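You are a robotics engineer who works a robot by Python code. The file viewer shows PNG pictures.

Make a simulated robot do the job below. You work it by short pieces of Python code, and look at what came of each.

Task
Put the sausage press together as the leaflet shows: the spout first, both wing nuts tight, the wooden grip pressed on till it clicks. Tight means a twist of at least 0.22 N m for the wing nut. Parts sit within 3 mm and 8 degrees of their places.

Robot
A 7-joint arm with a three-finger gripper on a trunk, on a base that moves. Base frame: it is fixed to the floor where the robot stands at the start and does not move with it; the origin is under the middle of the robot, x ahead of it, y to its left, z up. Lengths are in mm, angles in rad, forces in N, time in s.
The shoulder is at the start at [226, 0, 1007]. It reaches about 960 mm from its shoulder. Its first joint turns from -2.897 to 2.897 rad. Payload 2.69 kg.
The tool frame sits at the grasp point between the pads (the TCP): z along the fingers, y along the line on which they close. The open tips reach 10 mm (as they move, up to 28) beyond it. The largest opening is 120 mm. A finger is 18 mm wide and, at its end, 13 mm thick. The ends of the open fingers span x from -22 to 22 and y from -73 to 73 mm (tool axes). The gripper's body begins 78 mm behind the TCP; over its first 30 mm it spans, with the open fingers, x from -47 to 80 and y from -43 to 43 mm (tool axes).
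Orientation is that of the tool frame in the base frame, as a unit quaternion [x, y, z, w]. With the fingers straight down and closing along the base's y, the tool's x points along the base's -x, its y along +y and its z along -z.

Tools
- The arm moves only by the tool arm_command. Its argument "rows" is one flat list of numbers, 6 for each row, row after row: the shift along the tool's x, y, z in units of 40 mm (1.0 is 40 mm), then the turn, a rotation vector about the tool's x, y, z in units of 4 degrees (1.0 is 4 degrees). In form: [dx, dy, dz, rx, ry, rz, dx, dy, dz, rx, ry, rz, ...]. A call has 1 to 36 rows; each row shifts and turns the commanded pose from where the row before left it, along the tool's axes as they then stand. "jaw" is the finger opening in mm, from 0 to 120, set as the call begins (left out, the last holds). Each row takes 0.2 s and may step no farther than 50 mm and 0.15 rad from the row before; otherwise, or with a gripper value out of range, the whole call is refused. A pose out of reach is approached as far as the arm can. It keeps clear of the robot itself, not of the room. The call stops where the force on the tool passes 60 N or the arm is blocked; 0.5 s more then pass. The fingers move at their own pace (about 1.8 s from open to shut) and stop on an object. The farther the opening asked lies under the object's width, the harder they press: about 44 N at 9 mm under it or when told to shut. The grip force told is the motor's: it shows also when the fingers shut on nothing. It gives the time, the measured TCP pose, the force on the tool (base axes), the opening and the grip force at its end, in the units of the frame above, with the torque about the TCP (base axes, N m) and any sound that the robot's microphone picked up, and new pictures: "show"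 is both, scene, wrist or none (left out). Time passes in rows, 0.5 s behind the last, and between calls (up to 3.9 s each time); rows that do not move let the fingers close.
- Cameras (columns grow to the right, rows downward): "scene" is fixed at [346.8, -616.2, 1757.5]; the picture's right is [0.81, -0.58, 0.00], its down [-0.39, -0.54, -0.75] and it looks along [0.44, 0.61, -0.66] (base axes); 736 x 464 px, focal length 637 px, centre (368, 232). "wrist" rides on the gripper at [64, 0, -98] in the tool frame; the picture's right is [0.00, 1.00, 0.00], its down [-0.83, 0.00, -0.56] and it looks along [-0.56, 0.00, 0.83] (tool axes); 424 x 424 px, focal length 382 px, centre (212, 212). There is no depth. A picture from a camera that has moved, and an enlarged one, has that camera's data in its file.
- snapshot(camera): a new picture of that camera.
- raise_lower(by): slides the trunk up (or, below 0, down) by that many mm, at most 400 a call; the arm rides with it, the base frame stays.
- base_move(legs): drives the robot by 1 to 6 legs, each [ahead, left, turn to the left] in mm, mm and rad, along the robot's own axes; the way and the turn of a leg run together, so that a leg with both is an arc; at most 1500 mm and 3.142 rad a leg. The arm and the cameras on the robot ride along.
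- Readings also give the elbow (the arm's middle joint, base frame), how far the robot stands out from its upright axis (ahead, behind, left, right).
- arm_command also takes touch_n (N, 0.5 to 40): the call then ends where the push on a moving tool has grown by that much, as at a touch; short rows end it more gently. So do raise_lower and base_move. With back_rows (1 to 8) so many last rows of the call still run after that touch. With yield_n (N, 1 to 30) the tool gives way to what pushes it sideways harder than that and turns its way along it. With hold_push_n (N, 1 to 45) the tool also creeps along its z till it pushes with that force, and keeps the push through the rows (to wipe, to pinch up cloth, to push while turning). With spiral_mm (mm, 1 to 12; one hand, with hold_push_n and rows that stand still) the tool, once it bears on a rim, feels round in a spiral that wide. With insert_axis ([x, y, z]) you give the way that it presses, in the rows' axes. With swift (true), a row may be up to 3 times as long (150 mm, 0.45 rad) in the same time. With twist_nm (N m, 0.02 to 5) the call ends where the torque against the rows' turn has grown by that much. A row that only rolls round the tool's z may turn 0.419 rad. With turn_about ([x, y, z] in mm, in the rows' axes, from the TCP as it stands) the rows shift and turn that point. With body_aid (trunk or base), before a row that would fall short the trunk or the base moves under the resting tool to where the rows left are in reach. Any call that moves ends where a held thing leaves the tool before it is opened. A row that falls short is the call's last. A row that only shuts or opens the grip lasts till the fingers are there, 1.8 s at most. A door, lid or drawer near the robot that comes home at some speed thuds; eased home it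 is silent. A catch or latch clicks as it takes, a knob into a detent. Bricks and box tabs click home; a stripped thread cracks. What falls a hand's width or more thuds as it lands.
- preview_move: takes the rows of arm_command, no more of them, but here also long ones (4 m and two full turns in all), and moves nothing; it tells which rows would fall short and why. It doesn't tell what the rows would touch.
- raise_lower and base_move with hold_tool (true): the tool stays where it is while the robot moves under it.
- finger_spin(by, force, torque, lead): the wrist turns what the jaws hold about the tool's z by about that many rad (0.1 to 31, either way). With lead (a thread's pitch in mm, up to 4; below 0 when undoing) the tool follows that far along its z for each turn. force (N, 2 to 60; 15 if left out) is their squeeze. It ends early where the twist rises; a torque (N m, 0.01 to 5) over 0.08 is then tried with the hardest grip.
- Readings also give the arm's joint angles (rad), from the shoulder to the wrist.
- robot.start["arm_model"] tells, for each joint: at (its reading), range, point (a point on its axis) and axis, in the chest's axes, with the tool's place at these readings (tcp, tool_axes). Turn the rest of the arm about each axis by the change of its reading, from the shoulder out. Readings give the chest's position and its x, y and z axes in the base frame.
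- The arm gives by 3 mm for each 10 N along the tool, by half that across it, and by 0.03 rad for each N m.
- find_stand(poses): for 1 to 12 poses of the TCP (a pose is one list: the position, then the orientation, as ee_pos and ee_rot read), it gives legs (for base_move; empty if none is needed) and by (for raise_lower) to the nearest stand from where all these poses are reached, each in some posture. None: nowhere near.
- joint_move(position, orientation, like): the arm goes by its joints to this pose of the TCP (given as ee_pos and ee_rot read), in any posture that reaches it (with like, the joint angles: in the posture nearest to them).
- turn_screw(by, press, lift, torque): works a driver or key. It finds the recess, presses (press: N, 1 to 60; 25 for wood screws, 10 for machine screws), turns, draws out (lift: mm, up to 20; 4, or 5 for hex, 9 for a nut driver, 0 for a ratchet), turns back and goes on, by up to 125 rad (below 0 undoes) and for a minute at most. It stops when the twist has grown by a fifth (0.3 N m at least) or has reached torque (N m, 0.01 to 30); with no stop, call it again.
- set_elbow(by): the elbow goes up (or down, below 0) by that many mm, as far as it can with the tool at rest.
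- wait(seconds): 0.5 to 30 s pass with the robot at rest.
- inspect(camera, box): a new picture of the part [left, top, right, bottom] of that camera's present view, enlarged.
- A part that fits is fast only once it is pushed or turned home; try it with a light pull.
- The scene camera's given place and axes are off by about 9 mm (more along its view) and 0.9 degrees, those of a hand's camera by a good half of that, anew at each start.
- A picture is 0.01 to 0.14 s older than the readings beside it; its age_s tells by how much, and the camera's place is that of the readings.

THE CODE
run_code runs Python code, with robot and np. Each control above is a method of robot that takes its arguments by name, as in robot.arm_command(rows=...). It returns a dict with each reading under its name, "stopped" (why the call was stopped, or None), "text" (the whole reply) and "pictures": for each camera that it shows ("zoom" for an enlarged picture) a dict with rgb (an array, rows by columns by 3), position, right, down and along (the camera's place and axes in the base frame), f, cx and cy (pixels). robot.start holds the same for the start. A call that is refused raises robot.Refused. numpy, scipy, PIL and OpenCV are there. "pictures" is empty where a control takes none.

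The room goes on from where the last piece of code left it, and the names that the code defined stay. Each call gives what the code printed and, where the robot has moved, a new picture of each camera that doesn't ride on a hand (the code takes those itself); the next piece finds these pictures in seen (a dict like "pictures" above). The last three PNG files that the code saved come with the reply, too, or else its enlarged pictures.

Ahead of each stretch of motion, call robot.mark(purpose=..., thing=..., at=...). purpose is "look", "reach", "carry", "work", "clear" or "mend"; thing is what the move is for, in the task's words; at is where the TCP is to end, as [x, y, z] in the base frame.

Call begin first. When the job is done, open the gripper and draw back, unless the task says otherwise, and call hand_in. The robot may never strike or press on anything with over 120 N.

Request:
begin()

```text
The code runs in /workdir/runs/start0.
clock: 0.0
ee_pos: [326.9, -418.5, 1105.2]
ee_rot: [-0.001, 1.0, 0.0, -0.001]
wrist_force: [-0.1, -0.6, 0.4]
torque: [0.0, 0.02, -0.01]
opening: 120.3
grip_force: 0.1
joint angles: [0.36, 2.072, 1.112, 1.634, 1.0, 1.936, 0.92]
elbow: [502.5, -137.9, 1194.0]
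trunk travel left (down, up): [-584.0, 29.0]
robot x, y, heading: [1.2, 4.6, -0.0]
stands out: [578.0, 306.0, 306.0, 500.0]
chest position: [126.1, -0.6, 1007.1]
chest axes: [[1.0, 0.0, 0.0], [0.0, 1.0, 0.0], [0.0, 0.0, 1.0]]
at 0 s; pictures: scene
```

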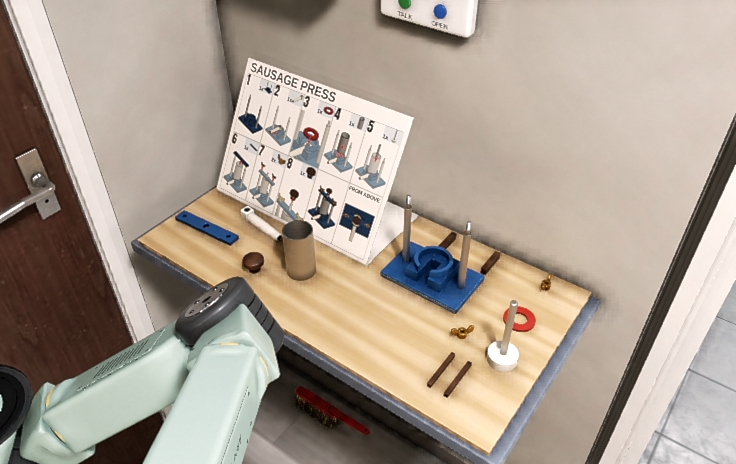

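```python
from PIL import Image
print(robot.start.keys())
print(robot.start['arm_model'])
p=robot.start['pictures']['scene']
print({k:v for k,v in p.items() if k!='rgb'})
r=robot.inspect(camera='scene',box=[210,50,420,270])
Image.fromarray(r['pictures']['zoom']['rgb']).save('a.png')
print(r['pictures']['zoom']['rgb'].shape, {k:v for k,v in r['pictures']['zoom'].items() if k!='rgb'})
r=robot.inspect(camera='scene',box=[370,180,590,410])
Image.fromarray(r['pictures']['zoom']['rgb']).save('b.png')
r=robot.inspect(camera='scene',box=[160,180,340,300])
Image.fromarray(r['pictures']['zoom']['rgb']).save('c.png')
```

```text
dict_keys(['stopped', 'text', 'clock', 'ee_pos', 'ee_rot', 'wrist_force', 'torque', 'opening', 'grip_force', 'joint angles', 'elbow', 'trunk travel left (down, up)', 'robot x, y, heading', 'stands out', 'chest position', 'chest axes', 'pictures', 'arm_model'])
{'at': [0.36024, 2.07223, 1.11177, 1.63415, 1.00007, 1.93557, 0.92014], 'range': [[-2.86234, 2.86234], [-1.15192, 2.16421], [-2.56563, 2.56563], [0.03491, 2.56563], [-2.86234, 2.86234], [-2.00713, 2.00713], [-3.00197, 3.00197]], 'point': [[100.0, 0.0, 100.0], [100.0, 0.0, 0.0], [188.6, -33.4, 51.9], [377.2, -138.2, 186.8], [339.8, -236.4, 245.7], [201.2, -418.2, 333.2], [201.1, -418.2, 263.2]], 'axis': [[0.0, 0.0, -1.0], [-0.3524, -0.9358, 0.0], [0.8206, -0.309, 0.4807], [0.2472, -0.5665, -0.7861], [-0.5661, -0.7428, 0.3573], [0.7953, -0.6062, -0.0002], [-0.0005, -0.0003, -1.0]], 'slides': [False, False, False, False, False, False, False], 'tcp': [201.1, -418.3, 97.8], 'tool_axes': [[-1.0, 0.0006, 0.0005], [0.0006, 1.0, -0.0003], [-0.0005, -0.0003, -1.0]]}
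{'position': array([ 346.8, -616.2, 1757.5]), 'right': array([ 0.8118, -0.584 ,  0.    ]), 'down': array([-0.3863, -0.537 , -0.7499]), 'along': array([ 0.4379,  0.6087, -0.6616]), 'f': 637.4, 'cx': 368.0, 'cy': 232.0, 'age_s': 0.084}
(464, 736, 3) {'position': array([ 346.8, -616.2, 1757.5]), 'right': array([ 0.8118, -0.584 ,  0.    ]), 'down': array([-0.3863, -0.537 , -0.7499]), 'along': array([ 0.4379,  0.6087, -0.6616]), 'f': 1344.4, 'cx': 479.8, 'cy': 383.9, 'age_s': 0.084}
at 0 s; pictures: a.png, b.png, c.png
```

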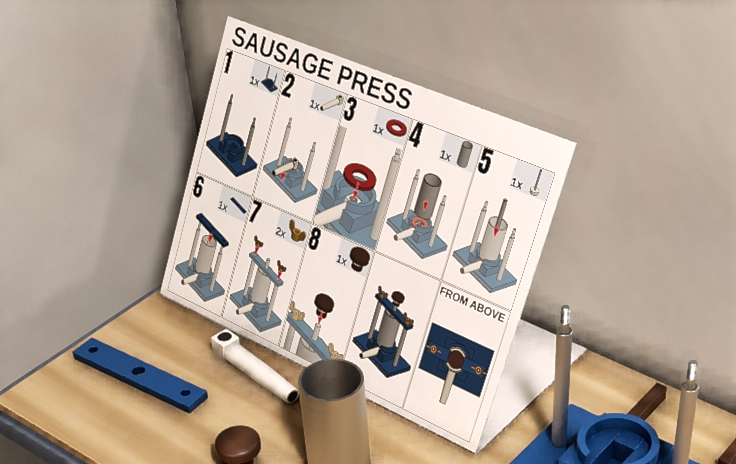

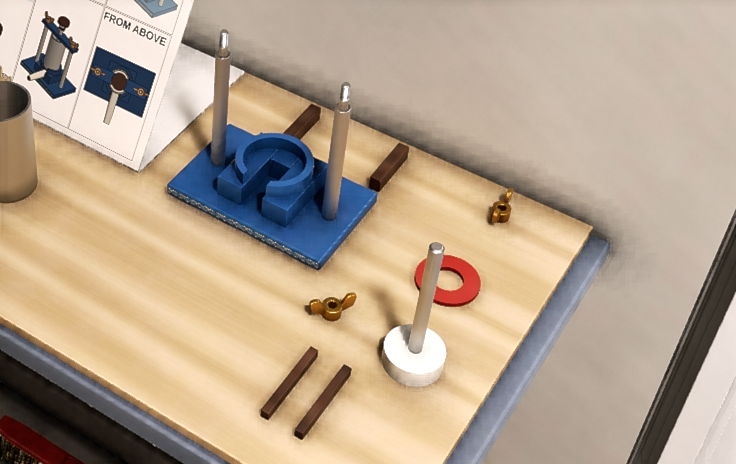

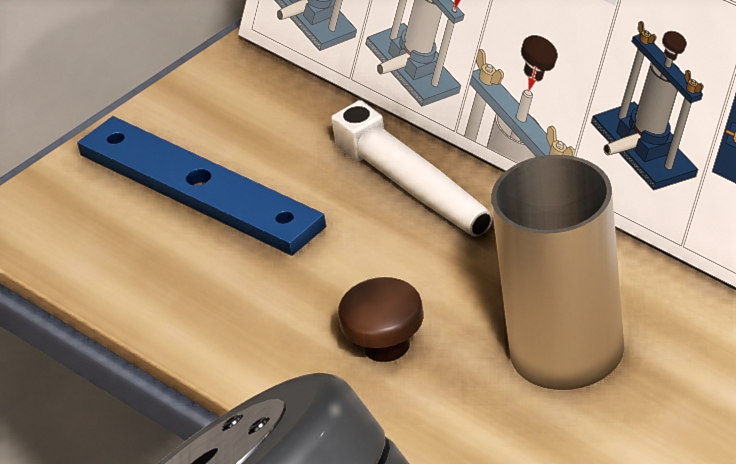

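```python
def zoom(box,name,cam='scene'):
    r=robot.inspect(camera=cam,box=box)
    z=r['pictures']['zoom']
    Image.fromarray(z['rgb']).save(name)
    return z
z1=zoom([230,70,340,170],'a.png')
z2=zoom([305,95,415,200],'b.png')
z3=zoom([215,130,320,225],'c.png')
```

```text
at 0 s; pictures: a.png, b.png, c.png
```

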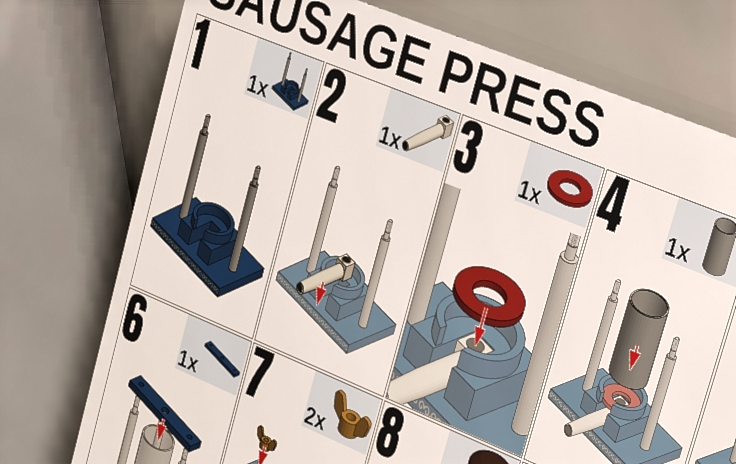

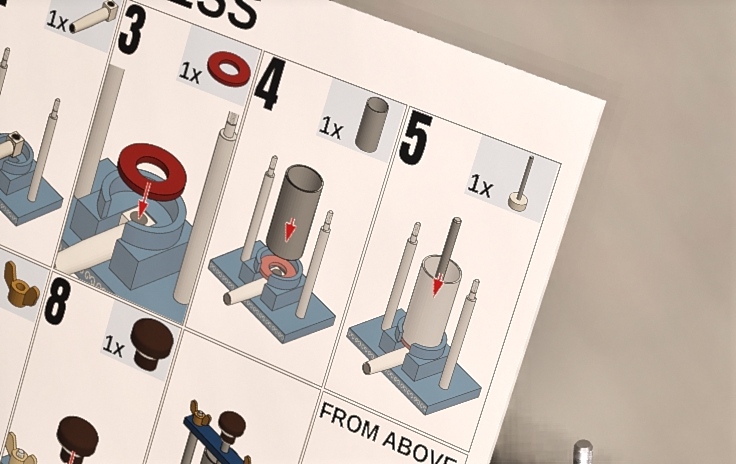

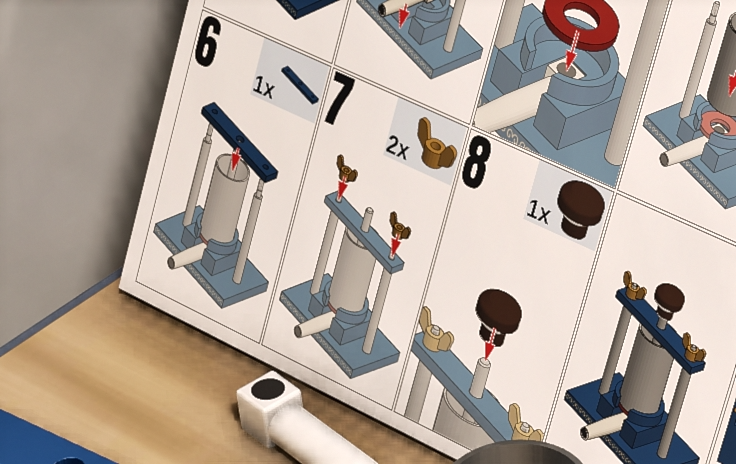

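```python
z4=zoom([295,170,390,265],'a.png')
z5=zoom([375,190,505,320],'b.png')
r=robot.snapshot(camera='wrist')
Image.fromarray(r['pictures']['wrist']['rgb']).save('c.png')
```

```text
at 0 s; pictures: a.png, b.png, c.png
```

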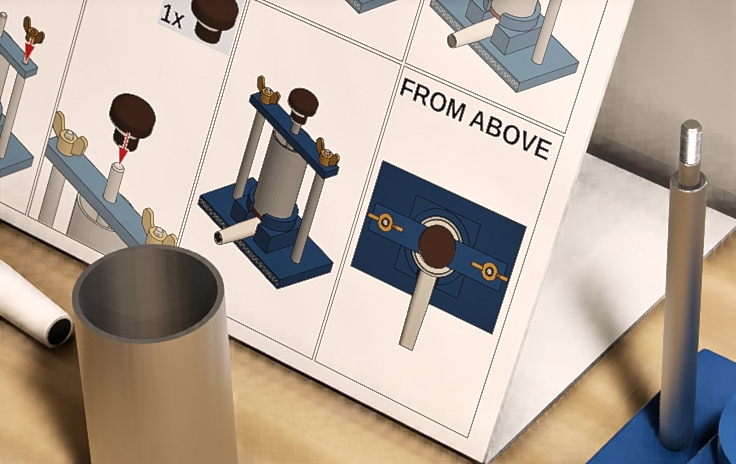

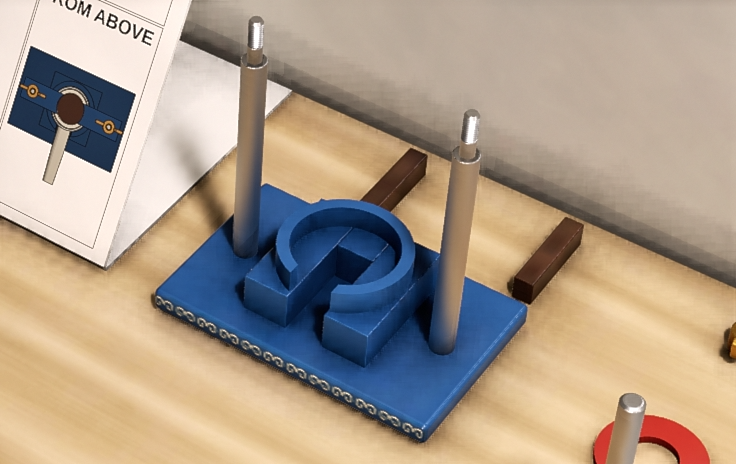

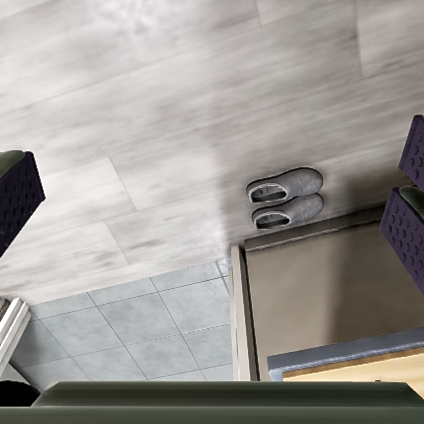

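```python
import cv2
from scipy.spatial.transform import Rotation as Rot
np.set_printoptions(precision=1,suppress=True,linewidth=150)
def ray(p,u,v):
    d=np.array(p['along'])+np.array(p['right'])*(u-p['cx'])/p['f']+np.array(p['down'])*(v-p['cy'])/p['f']
    return np.array(p['position'],float),d/np.linalg.norm(d)
def onz(p,u,v,z):
    o,d=ray(p,u,v); return o+d*(z-o[2])/d[2]
def proj(p,X):
    X=np.array(X,float)-p['position']
    w=X@p['along']
    return np.stack([p['cx']+p['f']*(X@p['right'])/w,p['cy']+p['f']*(X@p['down'])/w],-1)
def tri(obs):
    A=np.zeros((3,3));b=np.zeros(3)
    for p,u,v in obs:
        o,d=ray(p,u,v);M=np.eye(3)-np.outer(d,d);A+=M;b+=M@o
    X=np.linalg.solve(A,b)
    return X,[float(np.linalg.norm(np.cross(X-ray(*ob)[0],ray(*ob)[1]))) for ob in obs]
S0=robot.start['pictures']['scene']
W0=r['pictures']['wrist']
zw=zoom([250,330,424,400],'a.png','wrist')
zs=zoom([440,400,560,464],'b.png')
print({k:v for k,v in zw.items() if k!='rgb'},zw['rgb'].shape)
```

```text
{'position': array([ 263.2, -417.9, 1202.5]), 'right': array([-0.,  1., -0.]), 'down': array([0.8, 0. , 0.6]), 'along': array([ 0.6,  0. , -0.8]), 'f': 930.5, 'cx': -92.6, 'cy': -92.6, 'age_s': 0.024} (424, 424, 3)
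at 0 s; pictures: a.png, b.png
```

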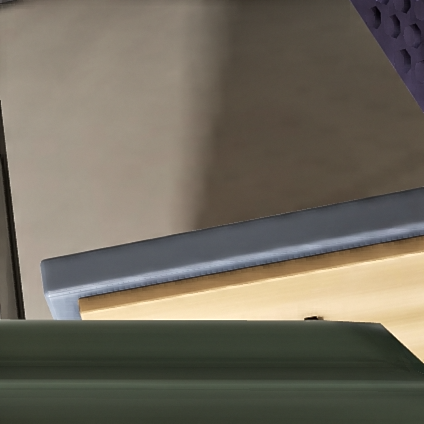

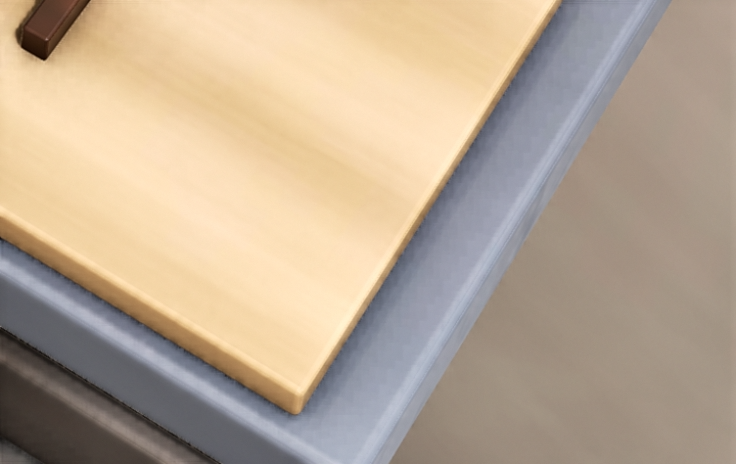

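```python
X,e=tri([(zw,80,310),(zs,301,390)]);print(X,e)
zt=X[2]
for n,(u,v) in dict(cornerNR=(489,452),cornerFR=(591,292),cornerNL=(135,240),cornerFL=(218,188),plateL=(381,275),plateN=(457,312),plateR=(484,282),cyl=(301,271),knob=(254,268),barL=(180,218),barR=(235,241),spoutH=(247,217),spoutT=(281,239),ring=(519,319),plunger=(503,361),nut1=(461,334),nut2=(546,287),leafL=(217,189),leafR=(366,265)).items():
    print(n,onz(S0,u,v,zt))
```

```text
[ 796.  -309.1  857. ] [1.3071350291811406, 1.3071350291811394]
cornerNR [ 795.5 -310.5  857. ]
cornerFR [1189.9 -181.   857. ]
cornerNL [529.7 478.1 857. ]
cornerFL [750.7 540.3 857. ]
plateL [888.5  92.6 857. ]
plateN [945.9 -68.4 857. ]
plateR [1040.9  -40.9  857. ]
cyl [765.5 194.9 857. ]
knob [693.3 257.2 857. ]
barL [635.7 490.3 857. ]
barR [699.2 352.3 857. ]
spoutH [756.4 407.7 857. ]
spoutT [780.8 301.3 857. ]
ring [1027.5 -148.2  857. ]
plunger [ 935.4 -199.6  857. ]
nut1 [ 916.5 -112.1  857. ]
nut2 [1129.4 -121.2  857. ]
leafL [747.1 538.2 857. ]
leafR [880.8 133.  857. ]
at 0 s; pictures: none, as the robot has not moved
```

```python
zA=zoom([385,230,485,310],'a.png')
zB=zoom([440,285,560,375],'b.png')
zC=zoom([505,255,600,320],'c.png')
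```

```text
at 0 s; pictures: a.png, b.png, c.png
```

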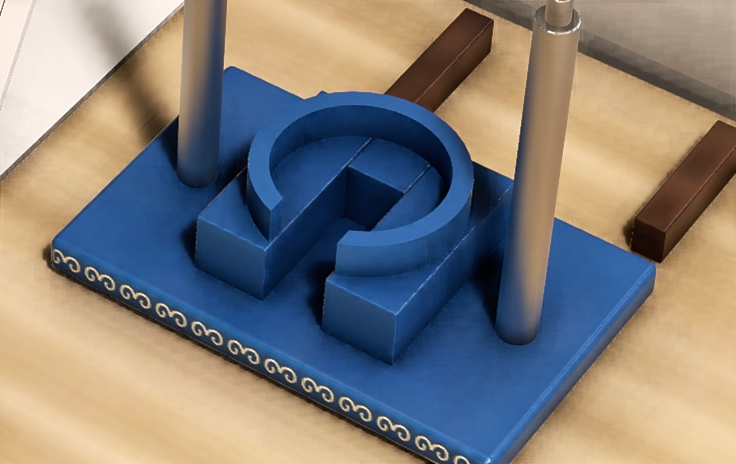

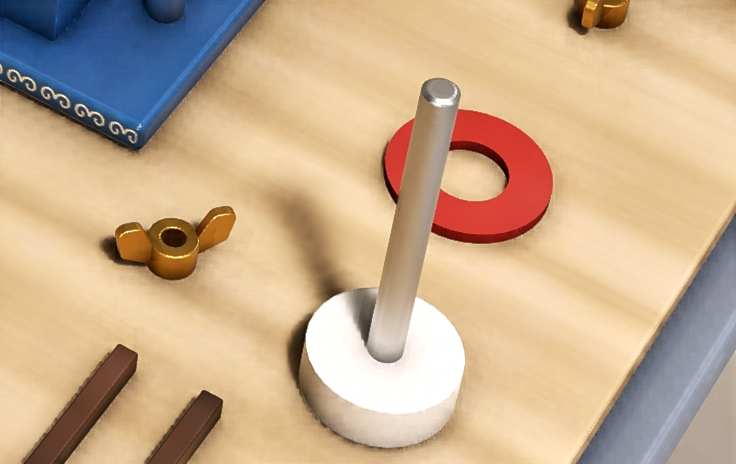

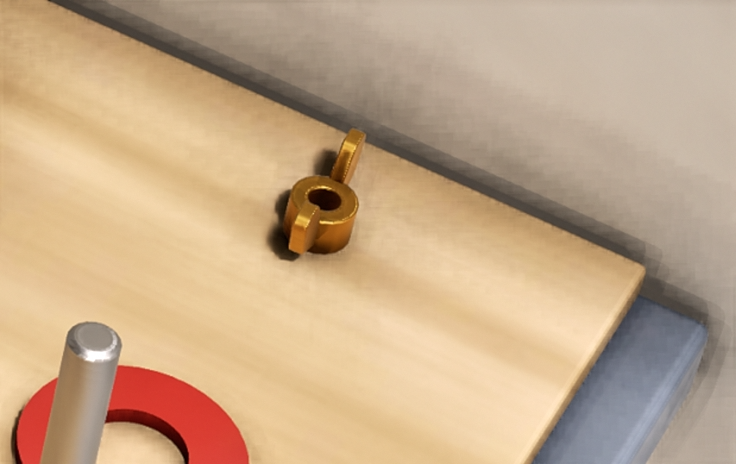

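```python
zD=zoom([225,195,325,285],'a.png')
zE=zoom([165,195,260,255],'b.png')
zF=zoom([385,185,490,255],'c.png')
```

```text
at 0 s; pictures: a.png, b.png, c.png
```

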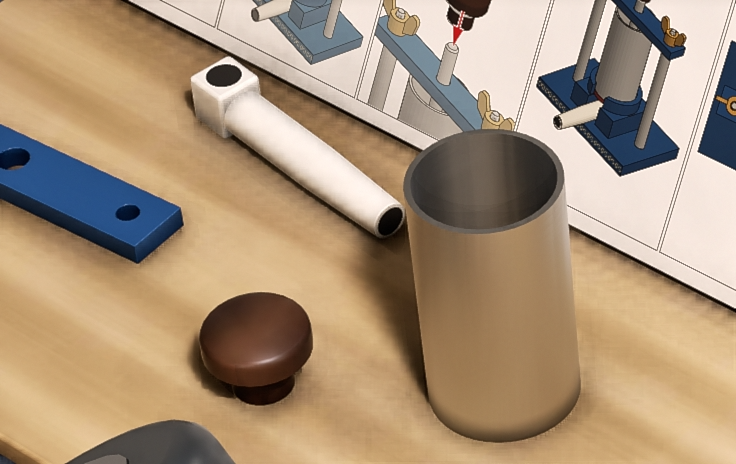

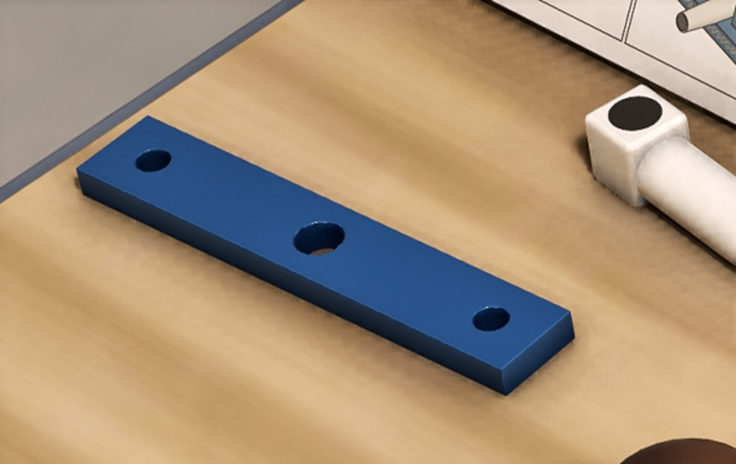

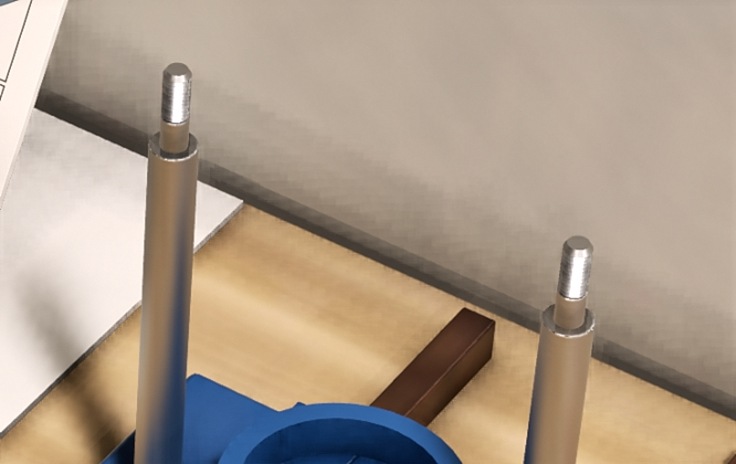

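```python
def height(p,xy,u,v):
    o,d=ray(p,u,v)
    t=((np.array(xy[:2])-o[:2])@d[:2])/(d[:2]@d[:2])
    X=o+t*d
    return X
ZT=857.
# plate
b=onz(zA,52,268,ZT); print('plate FL bottom',b,'top',height(zA,b,52,246))
b=onz(zB,139,150,ZT); t=height(zB,b,140,126); print('plate FR bottom',b,'top',t)
ZP=t[2]
for n,(u,v) in dict(FL=(52,246),BL=(229,66),BR=(656,264),FR=(488,457)).items(): print(n,onz(zA,u,v,ZP))
b=onz(zA,393,364,ZP); t=height(zA,b,396,313); print('block FR',b,t); ZB=t[2]
b=onz(zA,264,299,ZP); t=height(zA,b,266,250); print('slot L front',b,t)
for n,(u,v) in dict(FL=(196,218),sL=(266,250),sR=(326,278),FR=(396,313),sBL=(349,166),sBR=(404,194),BR=(514,180),BL=(322,92)).items(): print(n,onz(zA,u,v,ZB))
b=onz(zA,336,272,ZB);t=height(zA,b,337,243);print('collar',b,t); ZC=t[2]
for n,(u,v) in dict(oL=(247,165),oR=(474,175),oT=(360,91),iL=(270,165),iR=(452,175),iT=(360,108),iB=(360,231),oB=(360,247)).items(): print(n,onz(zA,u,v,ZC))
pL=onz(zA,198,172,ZP);pR=onz(zA,518,329,ZP);print('posts',pL,pR,np.linalg.norm(pL-pR),(pL+pR)/2)
print('postL shoulder',height(zF,pL,173,146),'top',height(zF,pL,177,69))
print('postR shoulder',height(zF,pR,567,321),'top',height(zF,pR,577,243))
print('post dia',np.linalg.norm(onz(zA,497,329,ZP)-onz(zA,540,329,ZP)))
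# bar
b=onz(zE,507,396,ZT);t=height(zE,b,503,371);print('bar',b,t)
for n,(u,v) in dict(c1=(77,168),c2=(149,116),c3=(570,311),c4=(503,371),h1=(153,160),h2=(319,238),h3=(491,319),h1l=(135,160),h1r=(171,160),h2l=(293,238),h2r=(345,238)).items(): print(n,onz(zE,u,v,t[2]))
# spout
b=onz(zE,636,208,ZT);t=height(zE,b,632,147);print('spout',b,t)
for n,(u,v) in dict(c1=(586,117),c2=(641,84),c3=(687,111),c4=(632,147),h=(635,113)).items(): print(n,onz(zE,u,v,t[2]))
print('tip',onz(zD,391,220,ZT+11))
```

```text
plate FL bottom [885.7  90.4 857. ] top [885.6  90.5 867.6]
plate FR bottom [940.3 -70.7 857. ] top [939.7 -70.1 869.8]
FL [884.3  88.8 869.8]
BL [989.6 124.7 869.8]
BR [1044.4  -36.9  869.8]
FR [940.7 -68.8 869.8]
block FR [942.5 -20.2 869.8] [941.9 -19.6 893.6]
slot L front [926.8  27.5 869.8] [926.4  27.8 892.8]
FL [916.5  52.4 893.6]
sL [925.9  27.2 893.6]
sR [933.7   5.8 893.6]
FR [941.9 -19.6 893.6]
sBL [973.8  41.9 893.6]
sBR [980.   20.8 893.6]
BR [1014.4    4.3  893.6]
BL [990.   75.6 893.6]
collar [938.1   6.  893.6] [937.7   6.3 907. ]
oL [936.9  51.9 907. ]
oR [995.    4.3 907. ]
oT [990.8  57.8 907. ]
iL [943.1  47.5 907. ]
iR [989.    8.5 907. ]
iT [985.4  51.3 907. ]
iB [947.3   6.2 907. ]
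oB [942.6   0.6 907. ]
posts [946.8  88.3 869.8] [986.3 -32.3 869.8] 126.91767872113499 [966.6  28.  869.8]
postL shoulder [ 946.1   88.9 1005.8] top [ 946.1   88.9 1033.3]
postR shoulder [ 985.4  -31.3 1006.1] top [ 985.3  -31.2 1033.6]
post dia 14.222912891149802
bar [684.2 343.3 857. ] [684.4 343.2 866.1]
c1 [625.5 489.7 866.1]
c2 [651.3 499.5 866.1]
c3 [710.1 354.5 866.1]
c4 [684.4 343.2 866.1]
h1 [644.2 480.6 866.1]
h2 [667.7 422.3 866.1]
h3 [691.2 364.  866.1]
h1l [640.1 483.5 866.1]
h1r [648.3 477.6 866.1]
h2l [661.9 426.5 866.1]
h2r [673.6 418.1 866.1]
spout [748.9 392.7 857. ] [750.4 392.1 879. ]
c1 [746.1 411.4 879. ]
c2 [765.5 415.5 879. ]
c3 [770.3 397.2 879. ]
c4 [750.4 392.1 879. ]
h [758.1 404.9 879. ]
tip [775.  295.6 868. ]
at 0 s; pictures: none, as the robot has not moved
```

```python
from scipy.optimize import least_squares
def circ(p,pts,z):
    P=np.array([onz(p,u,v,z)[:2] for u,v in pts])
    A=np.c_[2*P,np.ones(len(P))];s=np.linalg.lstsq(A,(P**2).sum(1),rcond=None)[0]
    R=np.sqrt(s[2]+s[0]**2+s[1]**2)
    return s[:2],2*R,np.linalg.norm(P-s[:2],axis=1)-R
# cylinder
top=[(404,187),(484,130),(565,175),(484,234),(430,222),(545,213),(430,145),(540,143)]
bot=[(428,402),(445,425),(500,442),(555,428),(580,392)]
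print('cyl bot',circ(zD,bot,ZT))
for z in (960,970,975,980): print(z,circ(zD,top,z))
print('cyl inner',circ(zD,[(412,187),(484,135),(558,175),(484,228)],972))
# knob
print('knob bot',circ(zD,[(235,392),(262,404),(292,390),(280,400),(245,400)],ZT))
for z in (880,885,890): print(z,circ(zD,[(200,335),(258,292),(312,327),(256,366)],z))
# plunger
print('pl bot',circ(zB,[(300,385),(325,428),(380,447),(435,430),(459,392)],ZT))
for z in (875,880,885): print(z,circ(zB,[(306,345),(385,288),(465,358),(385,414),(330,397),(440,398)],z))
c=circ(zB,[(300,385),(325,428),(380,447),(435,430),(459,392)],ZT)[0]
print('rod top',height(zB,c,440,91),'rod base',height(zB,c,385,350), np.linalg.norm(onz(zB,368,347,880)-onz(zB,403,352,880)))
print('ring',circ(zB,[(385,165),(468,110),(553,180),(470,235),(530,218),(520,128)],ZT+5),circ(zB,[(465,141),(510,175),(470,202),(445,196)],ZT+5))
print('ring bot',circ(zB,[(384,172),(478,243),(548,205),(435,234),(520,232)],ZT))
c=circ(zB,[(149,264),(172,280),(197,262),(185,277),(158,276)],ZT);print('nut1 bot',c, height(zB,c[0],174,236))
h=height(zB,c[0],174,236)[2]
print(circ(zB,[(150,235),(174,218),(197,237),(174,254)],h),circ(zB,[(162,236),(174,227),(186,237),(174,246)],h))
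for z in (875,880,885): print(z,onz(zB,117,231,z),onz(zB,233,209,z))
c=circ(zC,[(288,232),(320,253),(350,238),(338,249),(353,228)],ZT);print('nut2 bot',c, height(zC,c[0],324,198))
print(circ(zC,[(290,195),(324,175),(358,203),(324,223)],h))
for z in (875,880,885): print(z,onz(zC,297,229,z),onz(zC,358,131,z))
```

```text
cyl bot (array([767.6, 196.4]), np.float64(59.54665172780613), array([ 0.3, -0.3, -0.3,  0.6, -0.3]))
960 (array([769.3, 200.1]), np.float64(58.535684024501855), array([ 0.1, -0.3,  0.4, -0.1, -0.5,  0.2,  0.6, -0.6]))
970 (array([764. , 189.9]), np.float64(57.801694256169995), array([ 0.1, -0.3,  0.4, -0.1, -0.5,  0.2,  0.6, -0.6]))
975 (array([761.4, 184.8]), np.float64(57.43469937202709), array([ 0.1, -0.2,  0.4, -0.1, -0.5,  0.2,  0.6, -0.6]))
980 (array([758.7, 179.6]), np.float64(57.0677044878407), array([ 0.1, -0.2,  0.4, -0.1, -0.5,  0.2,  0.6, -0.6]))
cyl inner (array([763.3, 187.7]), np.float64(52.05825842758739), array([ 0.4, -0.4,  0.4, -0.4]))
knob bot (array([693.5, 253.4]), np.float64(24.0698830692875), array([ 0.2,  0. , -0.1,  0.2, -0.3]))
880 (array([695.8, 259. ]), np.float64(42.129273273009176), array([ 0.3, -0.3,  0.4, -0.4]))
885 (array([693.8, 254. ]), np.float64(41.889220433838005), array([ 0.3, -0.3,  0.4, -0.4]))
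890 (array([691.8, 249. ]), np.float64(41.649167594659716), array([ 0.3, -0.3,  0.4, -0.4]))
pl bot (array([ 936.4, -195.2]), np.float64(53.43820107198972), array([-0.7,  0.9,  0. , -1.1,  0.7]))
875 (array([ 935.6, -195.3]), np.float64(52.98110956723082), array([-1.2,  0.2,  0.7, -0.2,  1.5, -1.2]))
880 (array([ 932.3, -197.7]), np.float64(52.680933309094485), array([-1.2,  0.2,  0.7, -0.2,  1.5, -1.2]))
885 (array([ 928.9, -200.1]), np.float64(52.38075705087473), array([-1.2,  0.2,  0.7, -0.2,  1.5, -1.2]))
rod top [ 936.1 -194.8 1002.1] rod base [ 936.7 -195.6  874.5] 11.487304407822089
ring (array([1026.1, -149.5]), np.float64(58.97648208255861), array([-0.1, -0.4,  0.3,  0.7, -1. ,  0.5])) (array([1025.4, -149.9]), np.float64(29.407628176202945), array([-0.1,  0.2, -0.5,  0.4]))
ring bot (array([1026.1, -149.5]), np.float64(58.31626383391612), array([-0.2,  0.1,  0.4,  0.3, -0.7]))
nut1 bot (array([ 915.6, -115.8]), np.float64(17.061584272991766), array([-0.2,  0.1,  0.2, -0.4,  0.3])) [ 915.2 -115.3  870.2]
(array([ 915.1, -115.2]), np.float64(16.20658072717122), array([ 0., -0.,  0., -0.])) (array([ 915. , -115.5]), np.float64(8.412238349386778), array([-0.1,  0.1, -0.1,  0.1]))
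875 [ 897.6 -104.9  875. ] [ 936.9 -121.   875. ]
880 [ 894.5 -107.8  880. ] [ 933.6 -123.8  880. ]
885 [ 891.3 -110.7  885. ] [ 930.2 -126.6  885. ]
nut2 bot (array([1128.9, -120.6]), np.float64(17.886424973925454), array([-0.1,  0.5, -0.4, -0.4,  0.4])) [1128.5 -120.   868.5]
(array([1126.8, -121.2]), np.float64(18.190078258834596), array([-0.1,  0.1, -0.1,  0.1]))
875 [1108.3 -127.4  875. ] [1149.5 -111.6  875. ]
880 [1104.  -130.1  880. ] [1144.9 -114.5  880. ]
885 [1099.7 -132.9  885. ] [1140.4 -117.3  885. ]
at 0 s; pictures: none, as the robot has not moved
```

```python
z=zoom([0,150,330,464],'a.png')
z=zoom([200,280,560,464],'b.png')
nv=np.array([0.949,0.314,0]);nv/=np.linalg.norm(nv);tv=np.array([-nv[1],nv[0],0])
def ab(X): return np.array([X@nv,X@tv,X[2]])
# leaflet top corners share b with bottom corners
for (ub,vb),(ut,vt) in (((217,189),(248,57)),((366,265),(413,118))):
    B=onz(S0,ub,vb,ZT); o,d=ray(S0,ut,vt); t=((B-o)@tv)/(d@tv); print(ab(B),ab(o+t*d))
print('rear foot',ab(onz(zF,243,202,ZT)))
def Q(yaw): # tool down, yaw about base z from the standard pose
    return (Rot.from_euler('z',yaw)*Rot.from_quat([0,1,0,0]))
d=np.radians
poses=[[768,338,885,*Q(d(99)).as_quat()],[905,8,900,*Q(d(18)).as_quat()],[1026,-149,885,*Q(d(18)).as_quat()],[767,196,960,*Q(d(108)).as_quat()],[966,28,1180,*Q(d(108)).as_quat()],[936,-195,1000,*Q(d(18)).as_quat()],[668,422,885,*Q(d(112)).as_quat()],[1129,-120,885,*Q(d(20)).as_quat()],[693,253,900,*Q(d(18)).as_quat()]]
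print(robot.find_stand(poses=[[float(x) for x in p] for p in poses]))
```

```text
[878.4 276.2 857. ] [1028.2  276.2 1125.3]
[ 878.  -150.4  857. ] [1029.2 -150.4 1124.1]
rear foot [1071.7 -152.5  857. ]
{'stopped': None, 'text': 'legs: None\nby: None', 'legs': None, 'by': None, 'pictures': {}}
at 0 s; pictures: scene, a.png, b.png
```

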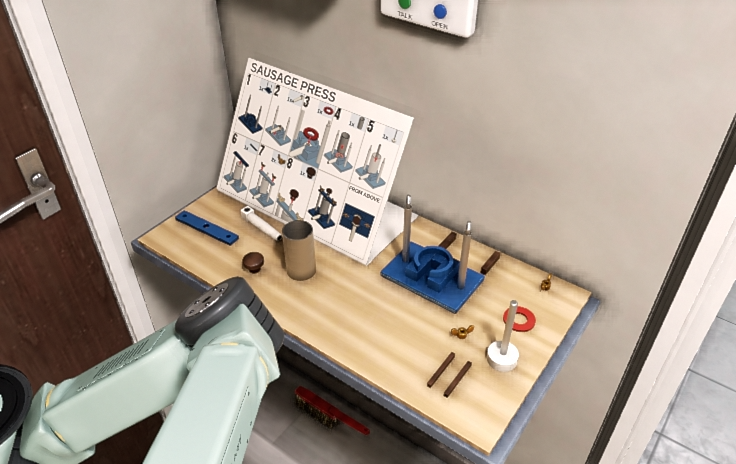

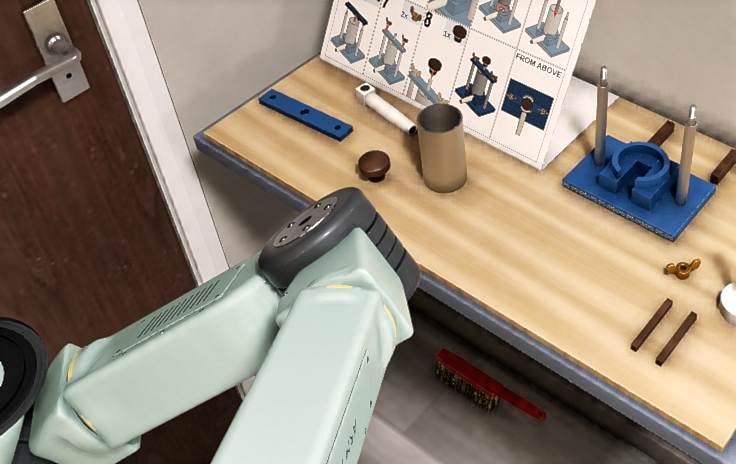

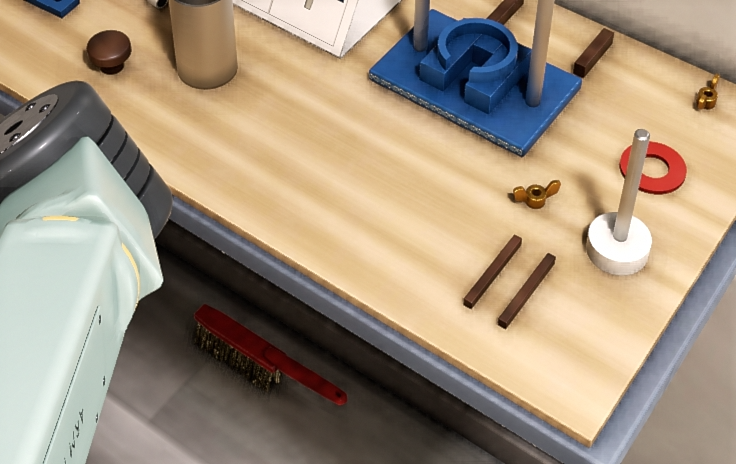

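```python
za=zoom([0,150,330,464],'a.png')
print('door frame foot',ab(onz(za,243,398,0)),ab(onz(za,255,380,0)))
AM=robot.start['arm_model']
q0=np.array(AM['at']);RNG=np.array(AM['range']);PT=np.array(AM['point']);AX=np.array(AM['axis']);AX/=np.linalg.norm(AX,axis=1)[:,None]
TA=np.array(AM['tool_axes']).T
def rot(a,t):
    K=np.array([[0,-a[2],a[1]],[a[2],0,-a[0]],[-a[1],a[0],0]]);return np.eye(3)+np.sin(t)*K+(1-np.cos(t))*K@K
def fk(q):
    R=np.eye(3);t=np.zeros(3);pts=[];axs=[]
    for i in range(7):
        pts.append(R@PT[i]+t);axs.append(R@AX[i])
        Ri=rot(AX[i],q[i]-q0[i]); t=t+R@(PT[i]-Ri@PT[i]); R=R@Ri
    return R@np.array(AM['tcp'])+t,R@TA,np.array(pts),np.array(axs)
def ik(P,Rm,qi,it=200):
    q=np.array(qi,float)
    for k in range(it):
        p,R,pts,axs=fk(q)
        e=np.r_[(P-p)/300,Rot.from_matrix(Rm@R.T).as_rotvec()]
        if np.linalg.norm(e)<1e-4: return q,True
        J=np.r_[np.cross(axs,p-pts).T/300,axs.T]
        free=np.ones(7)
        for _ in range(3):
            Jf=J*free
            dq=Jf.T@np.linalg.solve(Jf@Jf.T+1e-4*np.eye(6),e)
            bad=((q<=RNG[:,0]+1e-6)&(dq<0))|((q>=RNG[:,1]-1e-6)&(dq>0))
            if not bad.any():break
            free[bad]=0
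        n=np.abs(dq).max()
        q=np.clip(q+dq*min(1,0.15/n),RNG[:,0],RNG[:,1])
    return q,False
def chest(x,y,h,z=1007):
    Rc=Rot.from_euler('z',h).as_matrix(); return np.array([x,y,z])+Rc@np.array([125,0,0]),Rc
np.set_printoptions(precision=2)
for (a,b,h) in ((280,-200,0.32),(280,-120,0.32)):
    xy=a*nv+b*tv; C,Rc=chest(xy[0],xy[1],h,1030)
    print('stand',xy)
    for p in poses:
        q,ok=ik(Rc.T@(np.array(p[:3])-C),Rc.T@Rot.from_quat(p[3:]).as_matrix(),q0)
        print(p[:3],ok,q,'elbow',ab(C+Rc@fk(q)[2][3]))
```

```text
door frame foot [657.9 471.1   0. ] [702.4 484.5   0. ]
stand [ 328.65 -101.92    0.  ]
[768, 338, 885] True [-1.65  1.4   1.21  2.02  1.57  1.97  1.39] elbow [510.97 158.42 980.94]
[905, 8, 900] True [-0.82  1.39  1.16  2.23  1.46  2.    1.74] elbow [772.97  37.97 980.56]
[1026, -149, 885] True [-0.32  1.55  1.32  1.79  1.54  1.82  1.67] elbow [ 857.84 -120.27 1030.58]
[767, 196, 960] True [-1.54  1.53  1.02  2.3   1.21  2.    0.75] elbow [ 546.44  159.4  1035.07]
[966, 28, 1180] True [-0.77  2.16  1.09  1.5   0.95  2.01  0.56] elbow [ 735.09  -21.48 1244.61]
[936, -195, 1000] True [-0.23  1.69  1.11  1.91  1.28  1.96  1.38] elbow [ 858.15 -149.46 1089.79]
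[668, 422, 885] True [-1.87  1.43  1.23  1.89  1.6   1.94  1.52] elbow [430.7  152.08 992.22]
[1129, -120, 885] True [-0.21  1.58  1.35  1.38  1.6   1.79  1.94] elbow [ 864.2  -159.04 1041.78]
[693, 253, 900] True [-1.85  1.39  1.14  2.36  1.39  2.    2.63] elbow [437.86 151.87 979.11]
stand [303.52 -25.97   0.  ]
[768, 338, 885] True [-1.55  1.37  1.19  2.18  1.52  1.99  1.14] elbow [544.61 234.8  971.22]
[905, 8, 900] True [-0.6   1.44  1.19  2.15  1.47  1.96  1.6 ] elbow [820.02  54.65 996.34]
[1026, -149, 885] True [-0.11  1.6   1.37  1.6   1.53  1.77  1.65] elbow [ 866.18 -114.45 1048.82]
[767, 196, 960] True [-1.32  1.52  0.98  2.37  1.16  2.01  0.44] elbow [ 624.22  221.6  1031.19]
[966, 28, 1180] False [-0.54  2.16  1.14  1.43  0.98  2.01  0.42] elbow [ 770.14    2.13 1243.64]
[936, -195, 1000] True [-0.03  1.76  1.2   1.71  1.32  1.9   1.39] elbow [ 857.08 -141.09 1110.17]
[668, 422, 885] True [-1.86  1.4   1.21  2.11  1.54  1.97  1.28] elbow [436.08 231.59 979.57]
[1129, -120, 885] True [0.   1.63 1.4  1.17 1.59 1.75 1.94] elbow [ 863.98 -155.91 1055.9 ]
[693, 253, 900] True [-1.69  1.38  1.1   2.51  1.3   2.    2.32] elbow [494.13 237.58 975.87]
at 0 s; pictures: a.png
```

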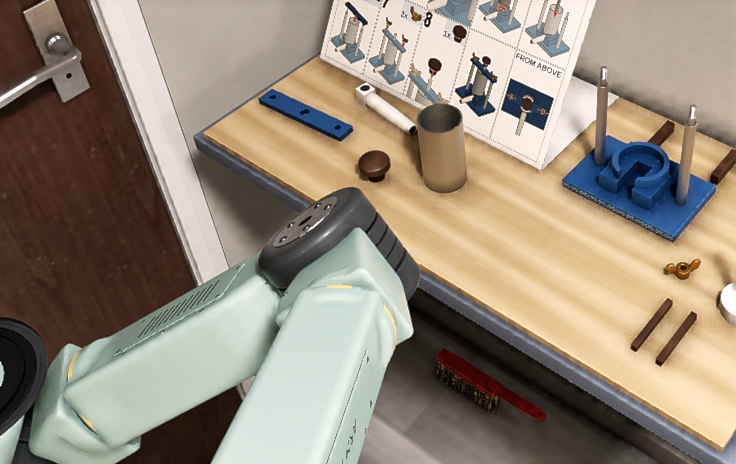

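```python
xy=250*nv+(-200)*tv
th=0.32
dx,dy=xy[0]-1.2,xy[1]-4.6
M=np.array([[np.sin(th),-(1-np.cos(th))],[1-np.cos(th),np.sin(th)]])/th
u,v=np.linalg.solve(M,[dx,dy]);print(u,v)
tcp_after=xy+Rot.from_euler('z',th).apply([326,-423,1105])
robot.mark(purpose='reach',thing='spout',at=[float(x) for x in tcp_after])
r=robot.base_move(legs=[[float(u),float(v),th]])
print(r['text'])
last=r
```

```text
277.86380844125966 -162.78891312248868
clock: 2.0
ee_pos: [739.9, -414.8, 1103.6]
ee_rot: [-0.158, 0.987, 0.0, -0.002]
wrist_force: [0.9, -0.6, 0.2]
torque: [-0.01, 0.07, -0.01]
opening: 120.3
grip_force: 0.1
joint angles: [0.36, 2.072, 1.112, 1.634, 1.0, 1.936, 0.92]
elbow: [820.2, -93.5, 1191.3]
trunk travel left (down, up): [-584.0, 29.0]
robot x, y, heading: [296.3, -118.6, 0.317]
stands out: [579.0, 306.0, 306.0, 501.0]
chest position: [417.6, -80.6, 1006.2]
chest axes: [[0.9497, 0.313, -0.0016], [-0.313, 0.9497, 0.0007], [0.0017, -0.0002, 1.0]]
at 2 s; pictures: scene
```

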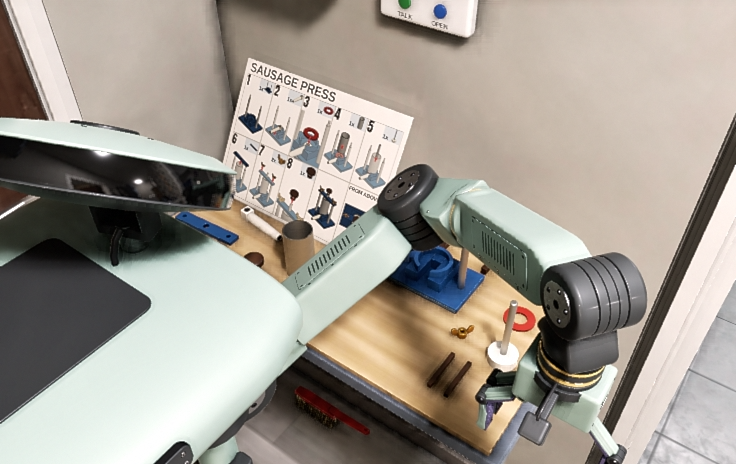

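```python
LOG=[]
def snap(name=None,scale=2):
    r=robot.snapshot(camera='wrist');p=r['pictures']['wrist']
    p['ee_pos']=np.array(last['ee_pos']);p['ee_rot']=np.array(last['ee_rot'])
    LOG.append(p)
    if name: Image.fromarray(p['rgb']).resize((424*scale,424*scale),Image.BICUBIC).save(name)
    return p
w1=snap('a.png')
zg1=zoom([450,330,660,464],'b.png')
print(r.keys()); print(repr(last['ee_pos']),repr(last['ee_rot']))
with np.printoptions(precision=5): print({k:v for k,v in w1.items() if k!='rgb'})
def pose(r=None):
    r=r or last
    return np.array(r['ee_pos'],float),Rot.from_quat(r['ee_rot'])
def rows_between(P,R,P2,R2,n):
    out=[];rv=(R.inv()*R2).as_rotvec()/n;Rk=R
    for k in range(n):
        out+=list(Rk.inv().apply((P2-P)/n)/40)+list(np.degrees(rv)/4);Rk=Rk*Rot.from_rotvec(rv)
    return [float(x) for x in out]
P,R=pose()
pv=robot.preview_move(rows=rows_between(P,R,np.array([870,-10,1110.]),Q(d(18)),10))
print(pv)
```

```text
dict_keys(['stopped', 'text', 'clock', 'ee_pos', 'ee_rot', 'wrist_force', 'torque', 'opening', 'grip_force', 'joint angles', 'elbow', 'trunk travel left (down, up)', 'robot x, y, heading', 'stands out', 'chest position', 'chest axes', 'pictures'])
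[739.9, -414.8, 1103.6] [-0.158, 0.987, 0.0, -0.002]
{'position': array([ 679.7, -434.5, 1203.5]), 'right': array([-0.317 ,  0.9484,  0.0005]), 'down': array([0.7913, 0.2642, 0.5512]), 'along': array([ 0.5227,  0.1751, -0.8343]), 'f': 381.8, 'cx': 212.0, 'cy': 212.0, 'age_s': 0.042, 'ee_pos': array([ 739.9, -414.8, 1103.6]), 'ee_rot': array([-0.158,  0.987,  0.   , -0.002])}
{'stopped': None, 'text': 'every row is in reach', 'every row is in reach': '', 'pictures': {}}
at 2 s; pictures: scene, a.png, b.png
```

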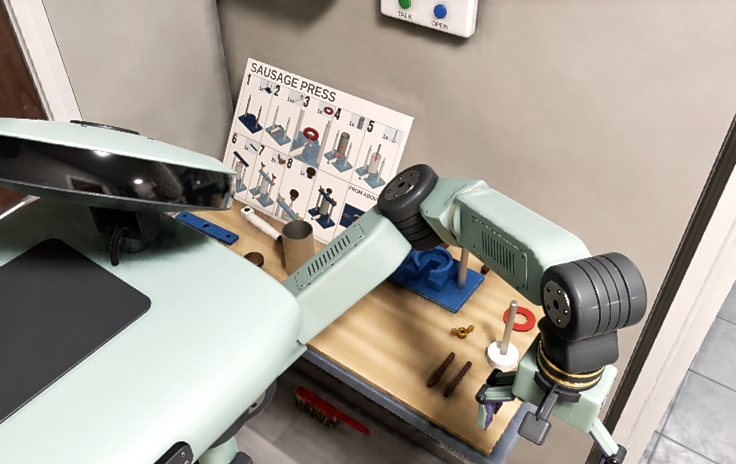

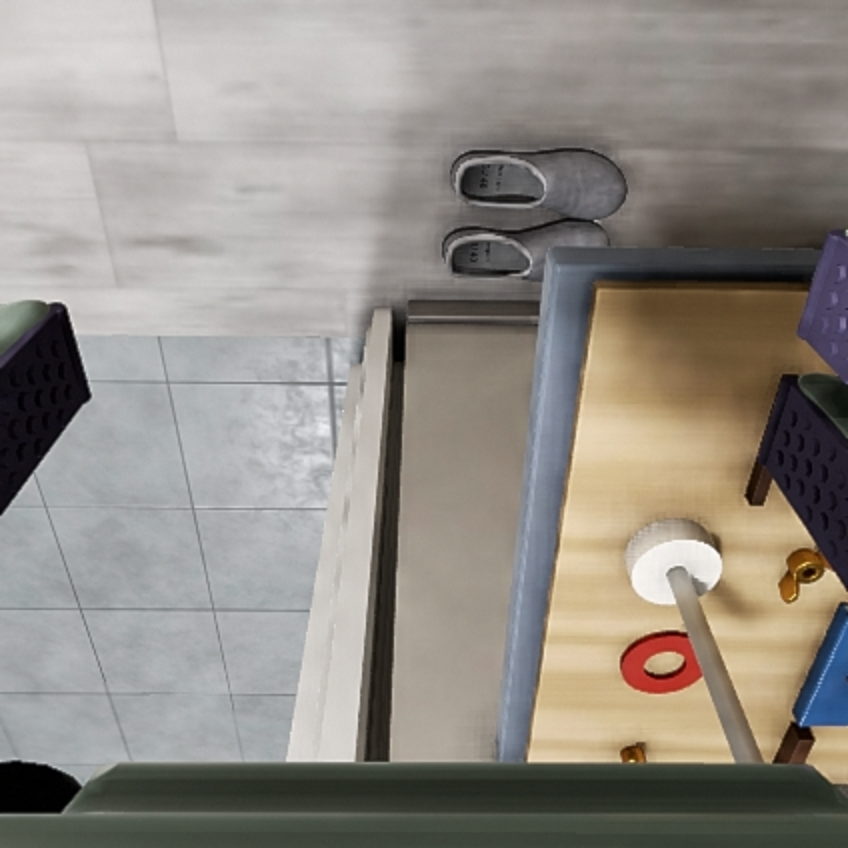

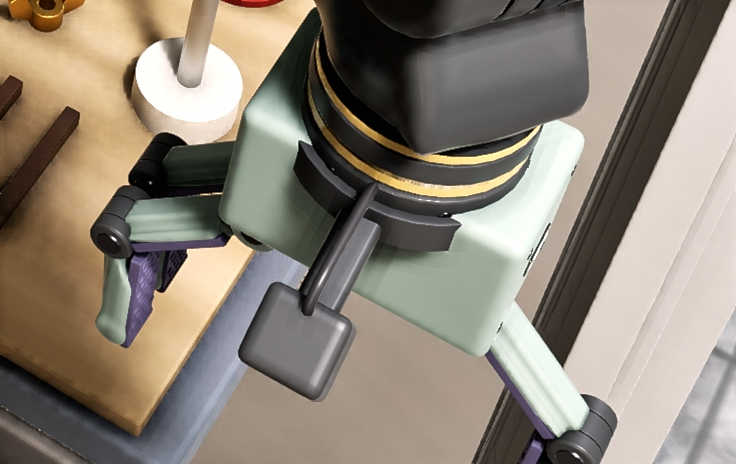

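```python
from scipy.interpolate import PchipInterpolator
def XY(a,b,z): return a*nv+b*tv+np.array([0,0,z])
CMD=[*pose()]
def yaw_of(R):
    x=R.apply([-1,0,0]);return np.degrees(np.arctan2(x[1],x[0]))
def plan(wps,step=45,ang=0.135,start=None,nmin=1):
    P0,R0=start or CMD
    Ps=[P0]+[np.array(w[0],float) for w in wps];Rs=[R0]
    for w in wps: Rs.append(w[1] if w[1] is not None else Rs[-1])
    from scipy.spatial.transform import Slerp
    L=[0]
    for i in range(len(wps)):
        L.append(L[-1]+max(np.linalg.norm(Ps[i+1]-Ps[i])/step,(Rs[i].inv()*Rs[i+1]).magnitude()/ang,1e-3))
    f=PchipInterpolator(L,np.array(Ps)) if len(wps)>1 else (lambda s:Ps[0]+np.outer(s/L[-1],Ps[1]-Ps[0]))
    sl=Slerp(L,Rot.concatenate(Rs))
    n=max(nmin,int(np.ceil(L[-1]-1e-6)))
    while True:
        s=np.linspace(0,L[-1],n+1);s[-1]=L[-1];pp=f(s);rr=sl(s)
        if np.linalg.norm(np.diff(pp,axis=0),axis=1).max()<=min(49,step*1.1) and max((rr[i].inv()*rr[i+1]).magnitude() for i in range(n))<=0.148:break
        n+=1
    rows=[]
    for i in range(n):
        rows+=list(rr[i].inv().apply(pp[i+1]-pp[i])/40)+list(np.degrees((rr[i].inv()*rr[i+1]).as_rotvec())/4)
    return [float(x) for x in rows],pp,rr
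def brief(r):
    P,R=pose(r)
    tz=R.apply([0,0,1])
    print('t',r['clock'],'pos',P,'ab',ab(P)[:2],'yaw %.2f'%yaw_of(R),'lean',np.degrees(tz[:2]),'F',r['wrist_force'],'T',r['torque'],'open',r['opening'],'grip',r['grip_force'],'stop',r['stopped'])
    print('   q',r['joint angles'],'elbow',ab(np.array(r['elbow'])),'trunk',r['trunk travel left (down, up)'])
    known={'stopped','text','clock','ee_pos','ee_rot','wrist_force','torque','opening','grip_force','joint angles','elbow','trunk travel left (down, up)','robot x, y, heading','stands out','chest position','chest axes','pictures'}
    ex={k:v for k,v in r.items() if k not in known}
    if ex: print('   ',ex)
def go(wps,step=45,ang=0.135,nmin=1,pre=0,post=0,**kw):
    global last
    rows,pp,rr=plan(wps,step,ang,nmin=nmin)
    rows=[0.]*6*pre+rows+[0.]*6*post
    r=robot.arm_command(rows=rows,**kw);last=r
    if r['stopped'] is None: CMD[:]=[pp[-1],rr[-1]]
    else: CMD[:]=pose(r)
    brief(r);print('   cmd-meas',pp[-1]-pose(r)[0],np.degrees((rr[-1]*pose(r)[1].inv()).as_rotvec()))
    return r
robot.mark(purpose='reach',thing='spout',at=[768.,338.,890.])
r=go([(XY(770,-290,1090),Q(d(24)))])
print(r['text'])
w2=snap('a.png')
```

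```text
t 4.2 pos [ 819.3  -34.3 1089.8] ab [ 767.05 -289.93] yaw 24.13 lean [-0.06 -0.25] F [1.1, 0.8, 0.2] T [0.04, 0.02, 0.01] open 120.3 grip 0.0 stop None
   q [-0.871, 1.943, 0.846, 2.018, 0.862, 1.979, 1.593] elbow [ 697.76   26.56 1158.3 ] trunk [-584.0, 29.0]
    {"joints allow a turn about the tool's z of": [1.396, -4.712]}
   cmd-meas [2.82 0.86 0.2 ] [ 0.25 -0.06 -0.13]
clock: 4.2
ee_pos: [819.3, -34.3, 1089.8]
ee_rot: [-0.209, 0.978, -0.002, -0.001]
wrist_force: [1.1, 0.8, 0.2]
torque: [0.04, 0.02, 0.01]
opening: 120.3
grip_force: 0.0
joint angles: [-0.871, 1.943, 0.846, 2.018, 0.862, 1.979, 1.593]
elbow: [654.1, 244.4, 1158.3]
joints allow a turn about the tool's z of: [1.396, -4.712]
trunk travel left (down, up): [-584.0, 29.0]
robot x, y, heading: [296.2, -118.6, 0.317]
stands out: [573.0, 306.0, 306.0, 306.0]
chest position: [415.6, -79.2, 1007.1]
chest axes: [[0.9498, 0.3128, 0.0], [-0.3128, 0.9498, 0.0001], [0.0, -0.0001, 1.0]]
at 4 s; pictures: scene, a.png
```

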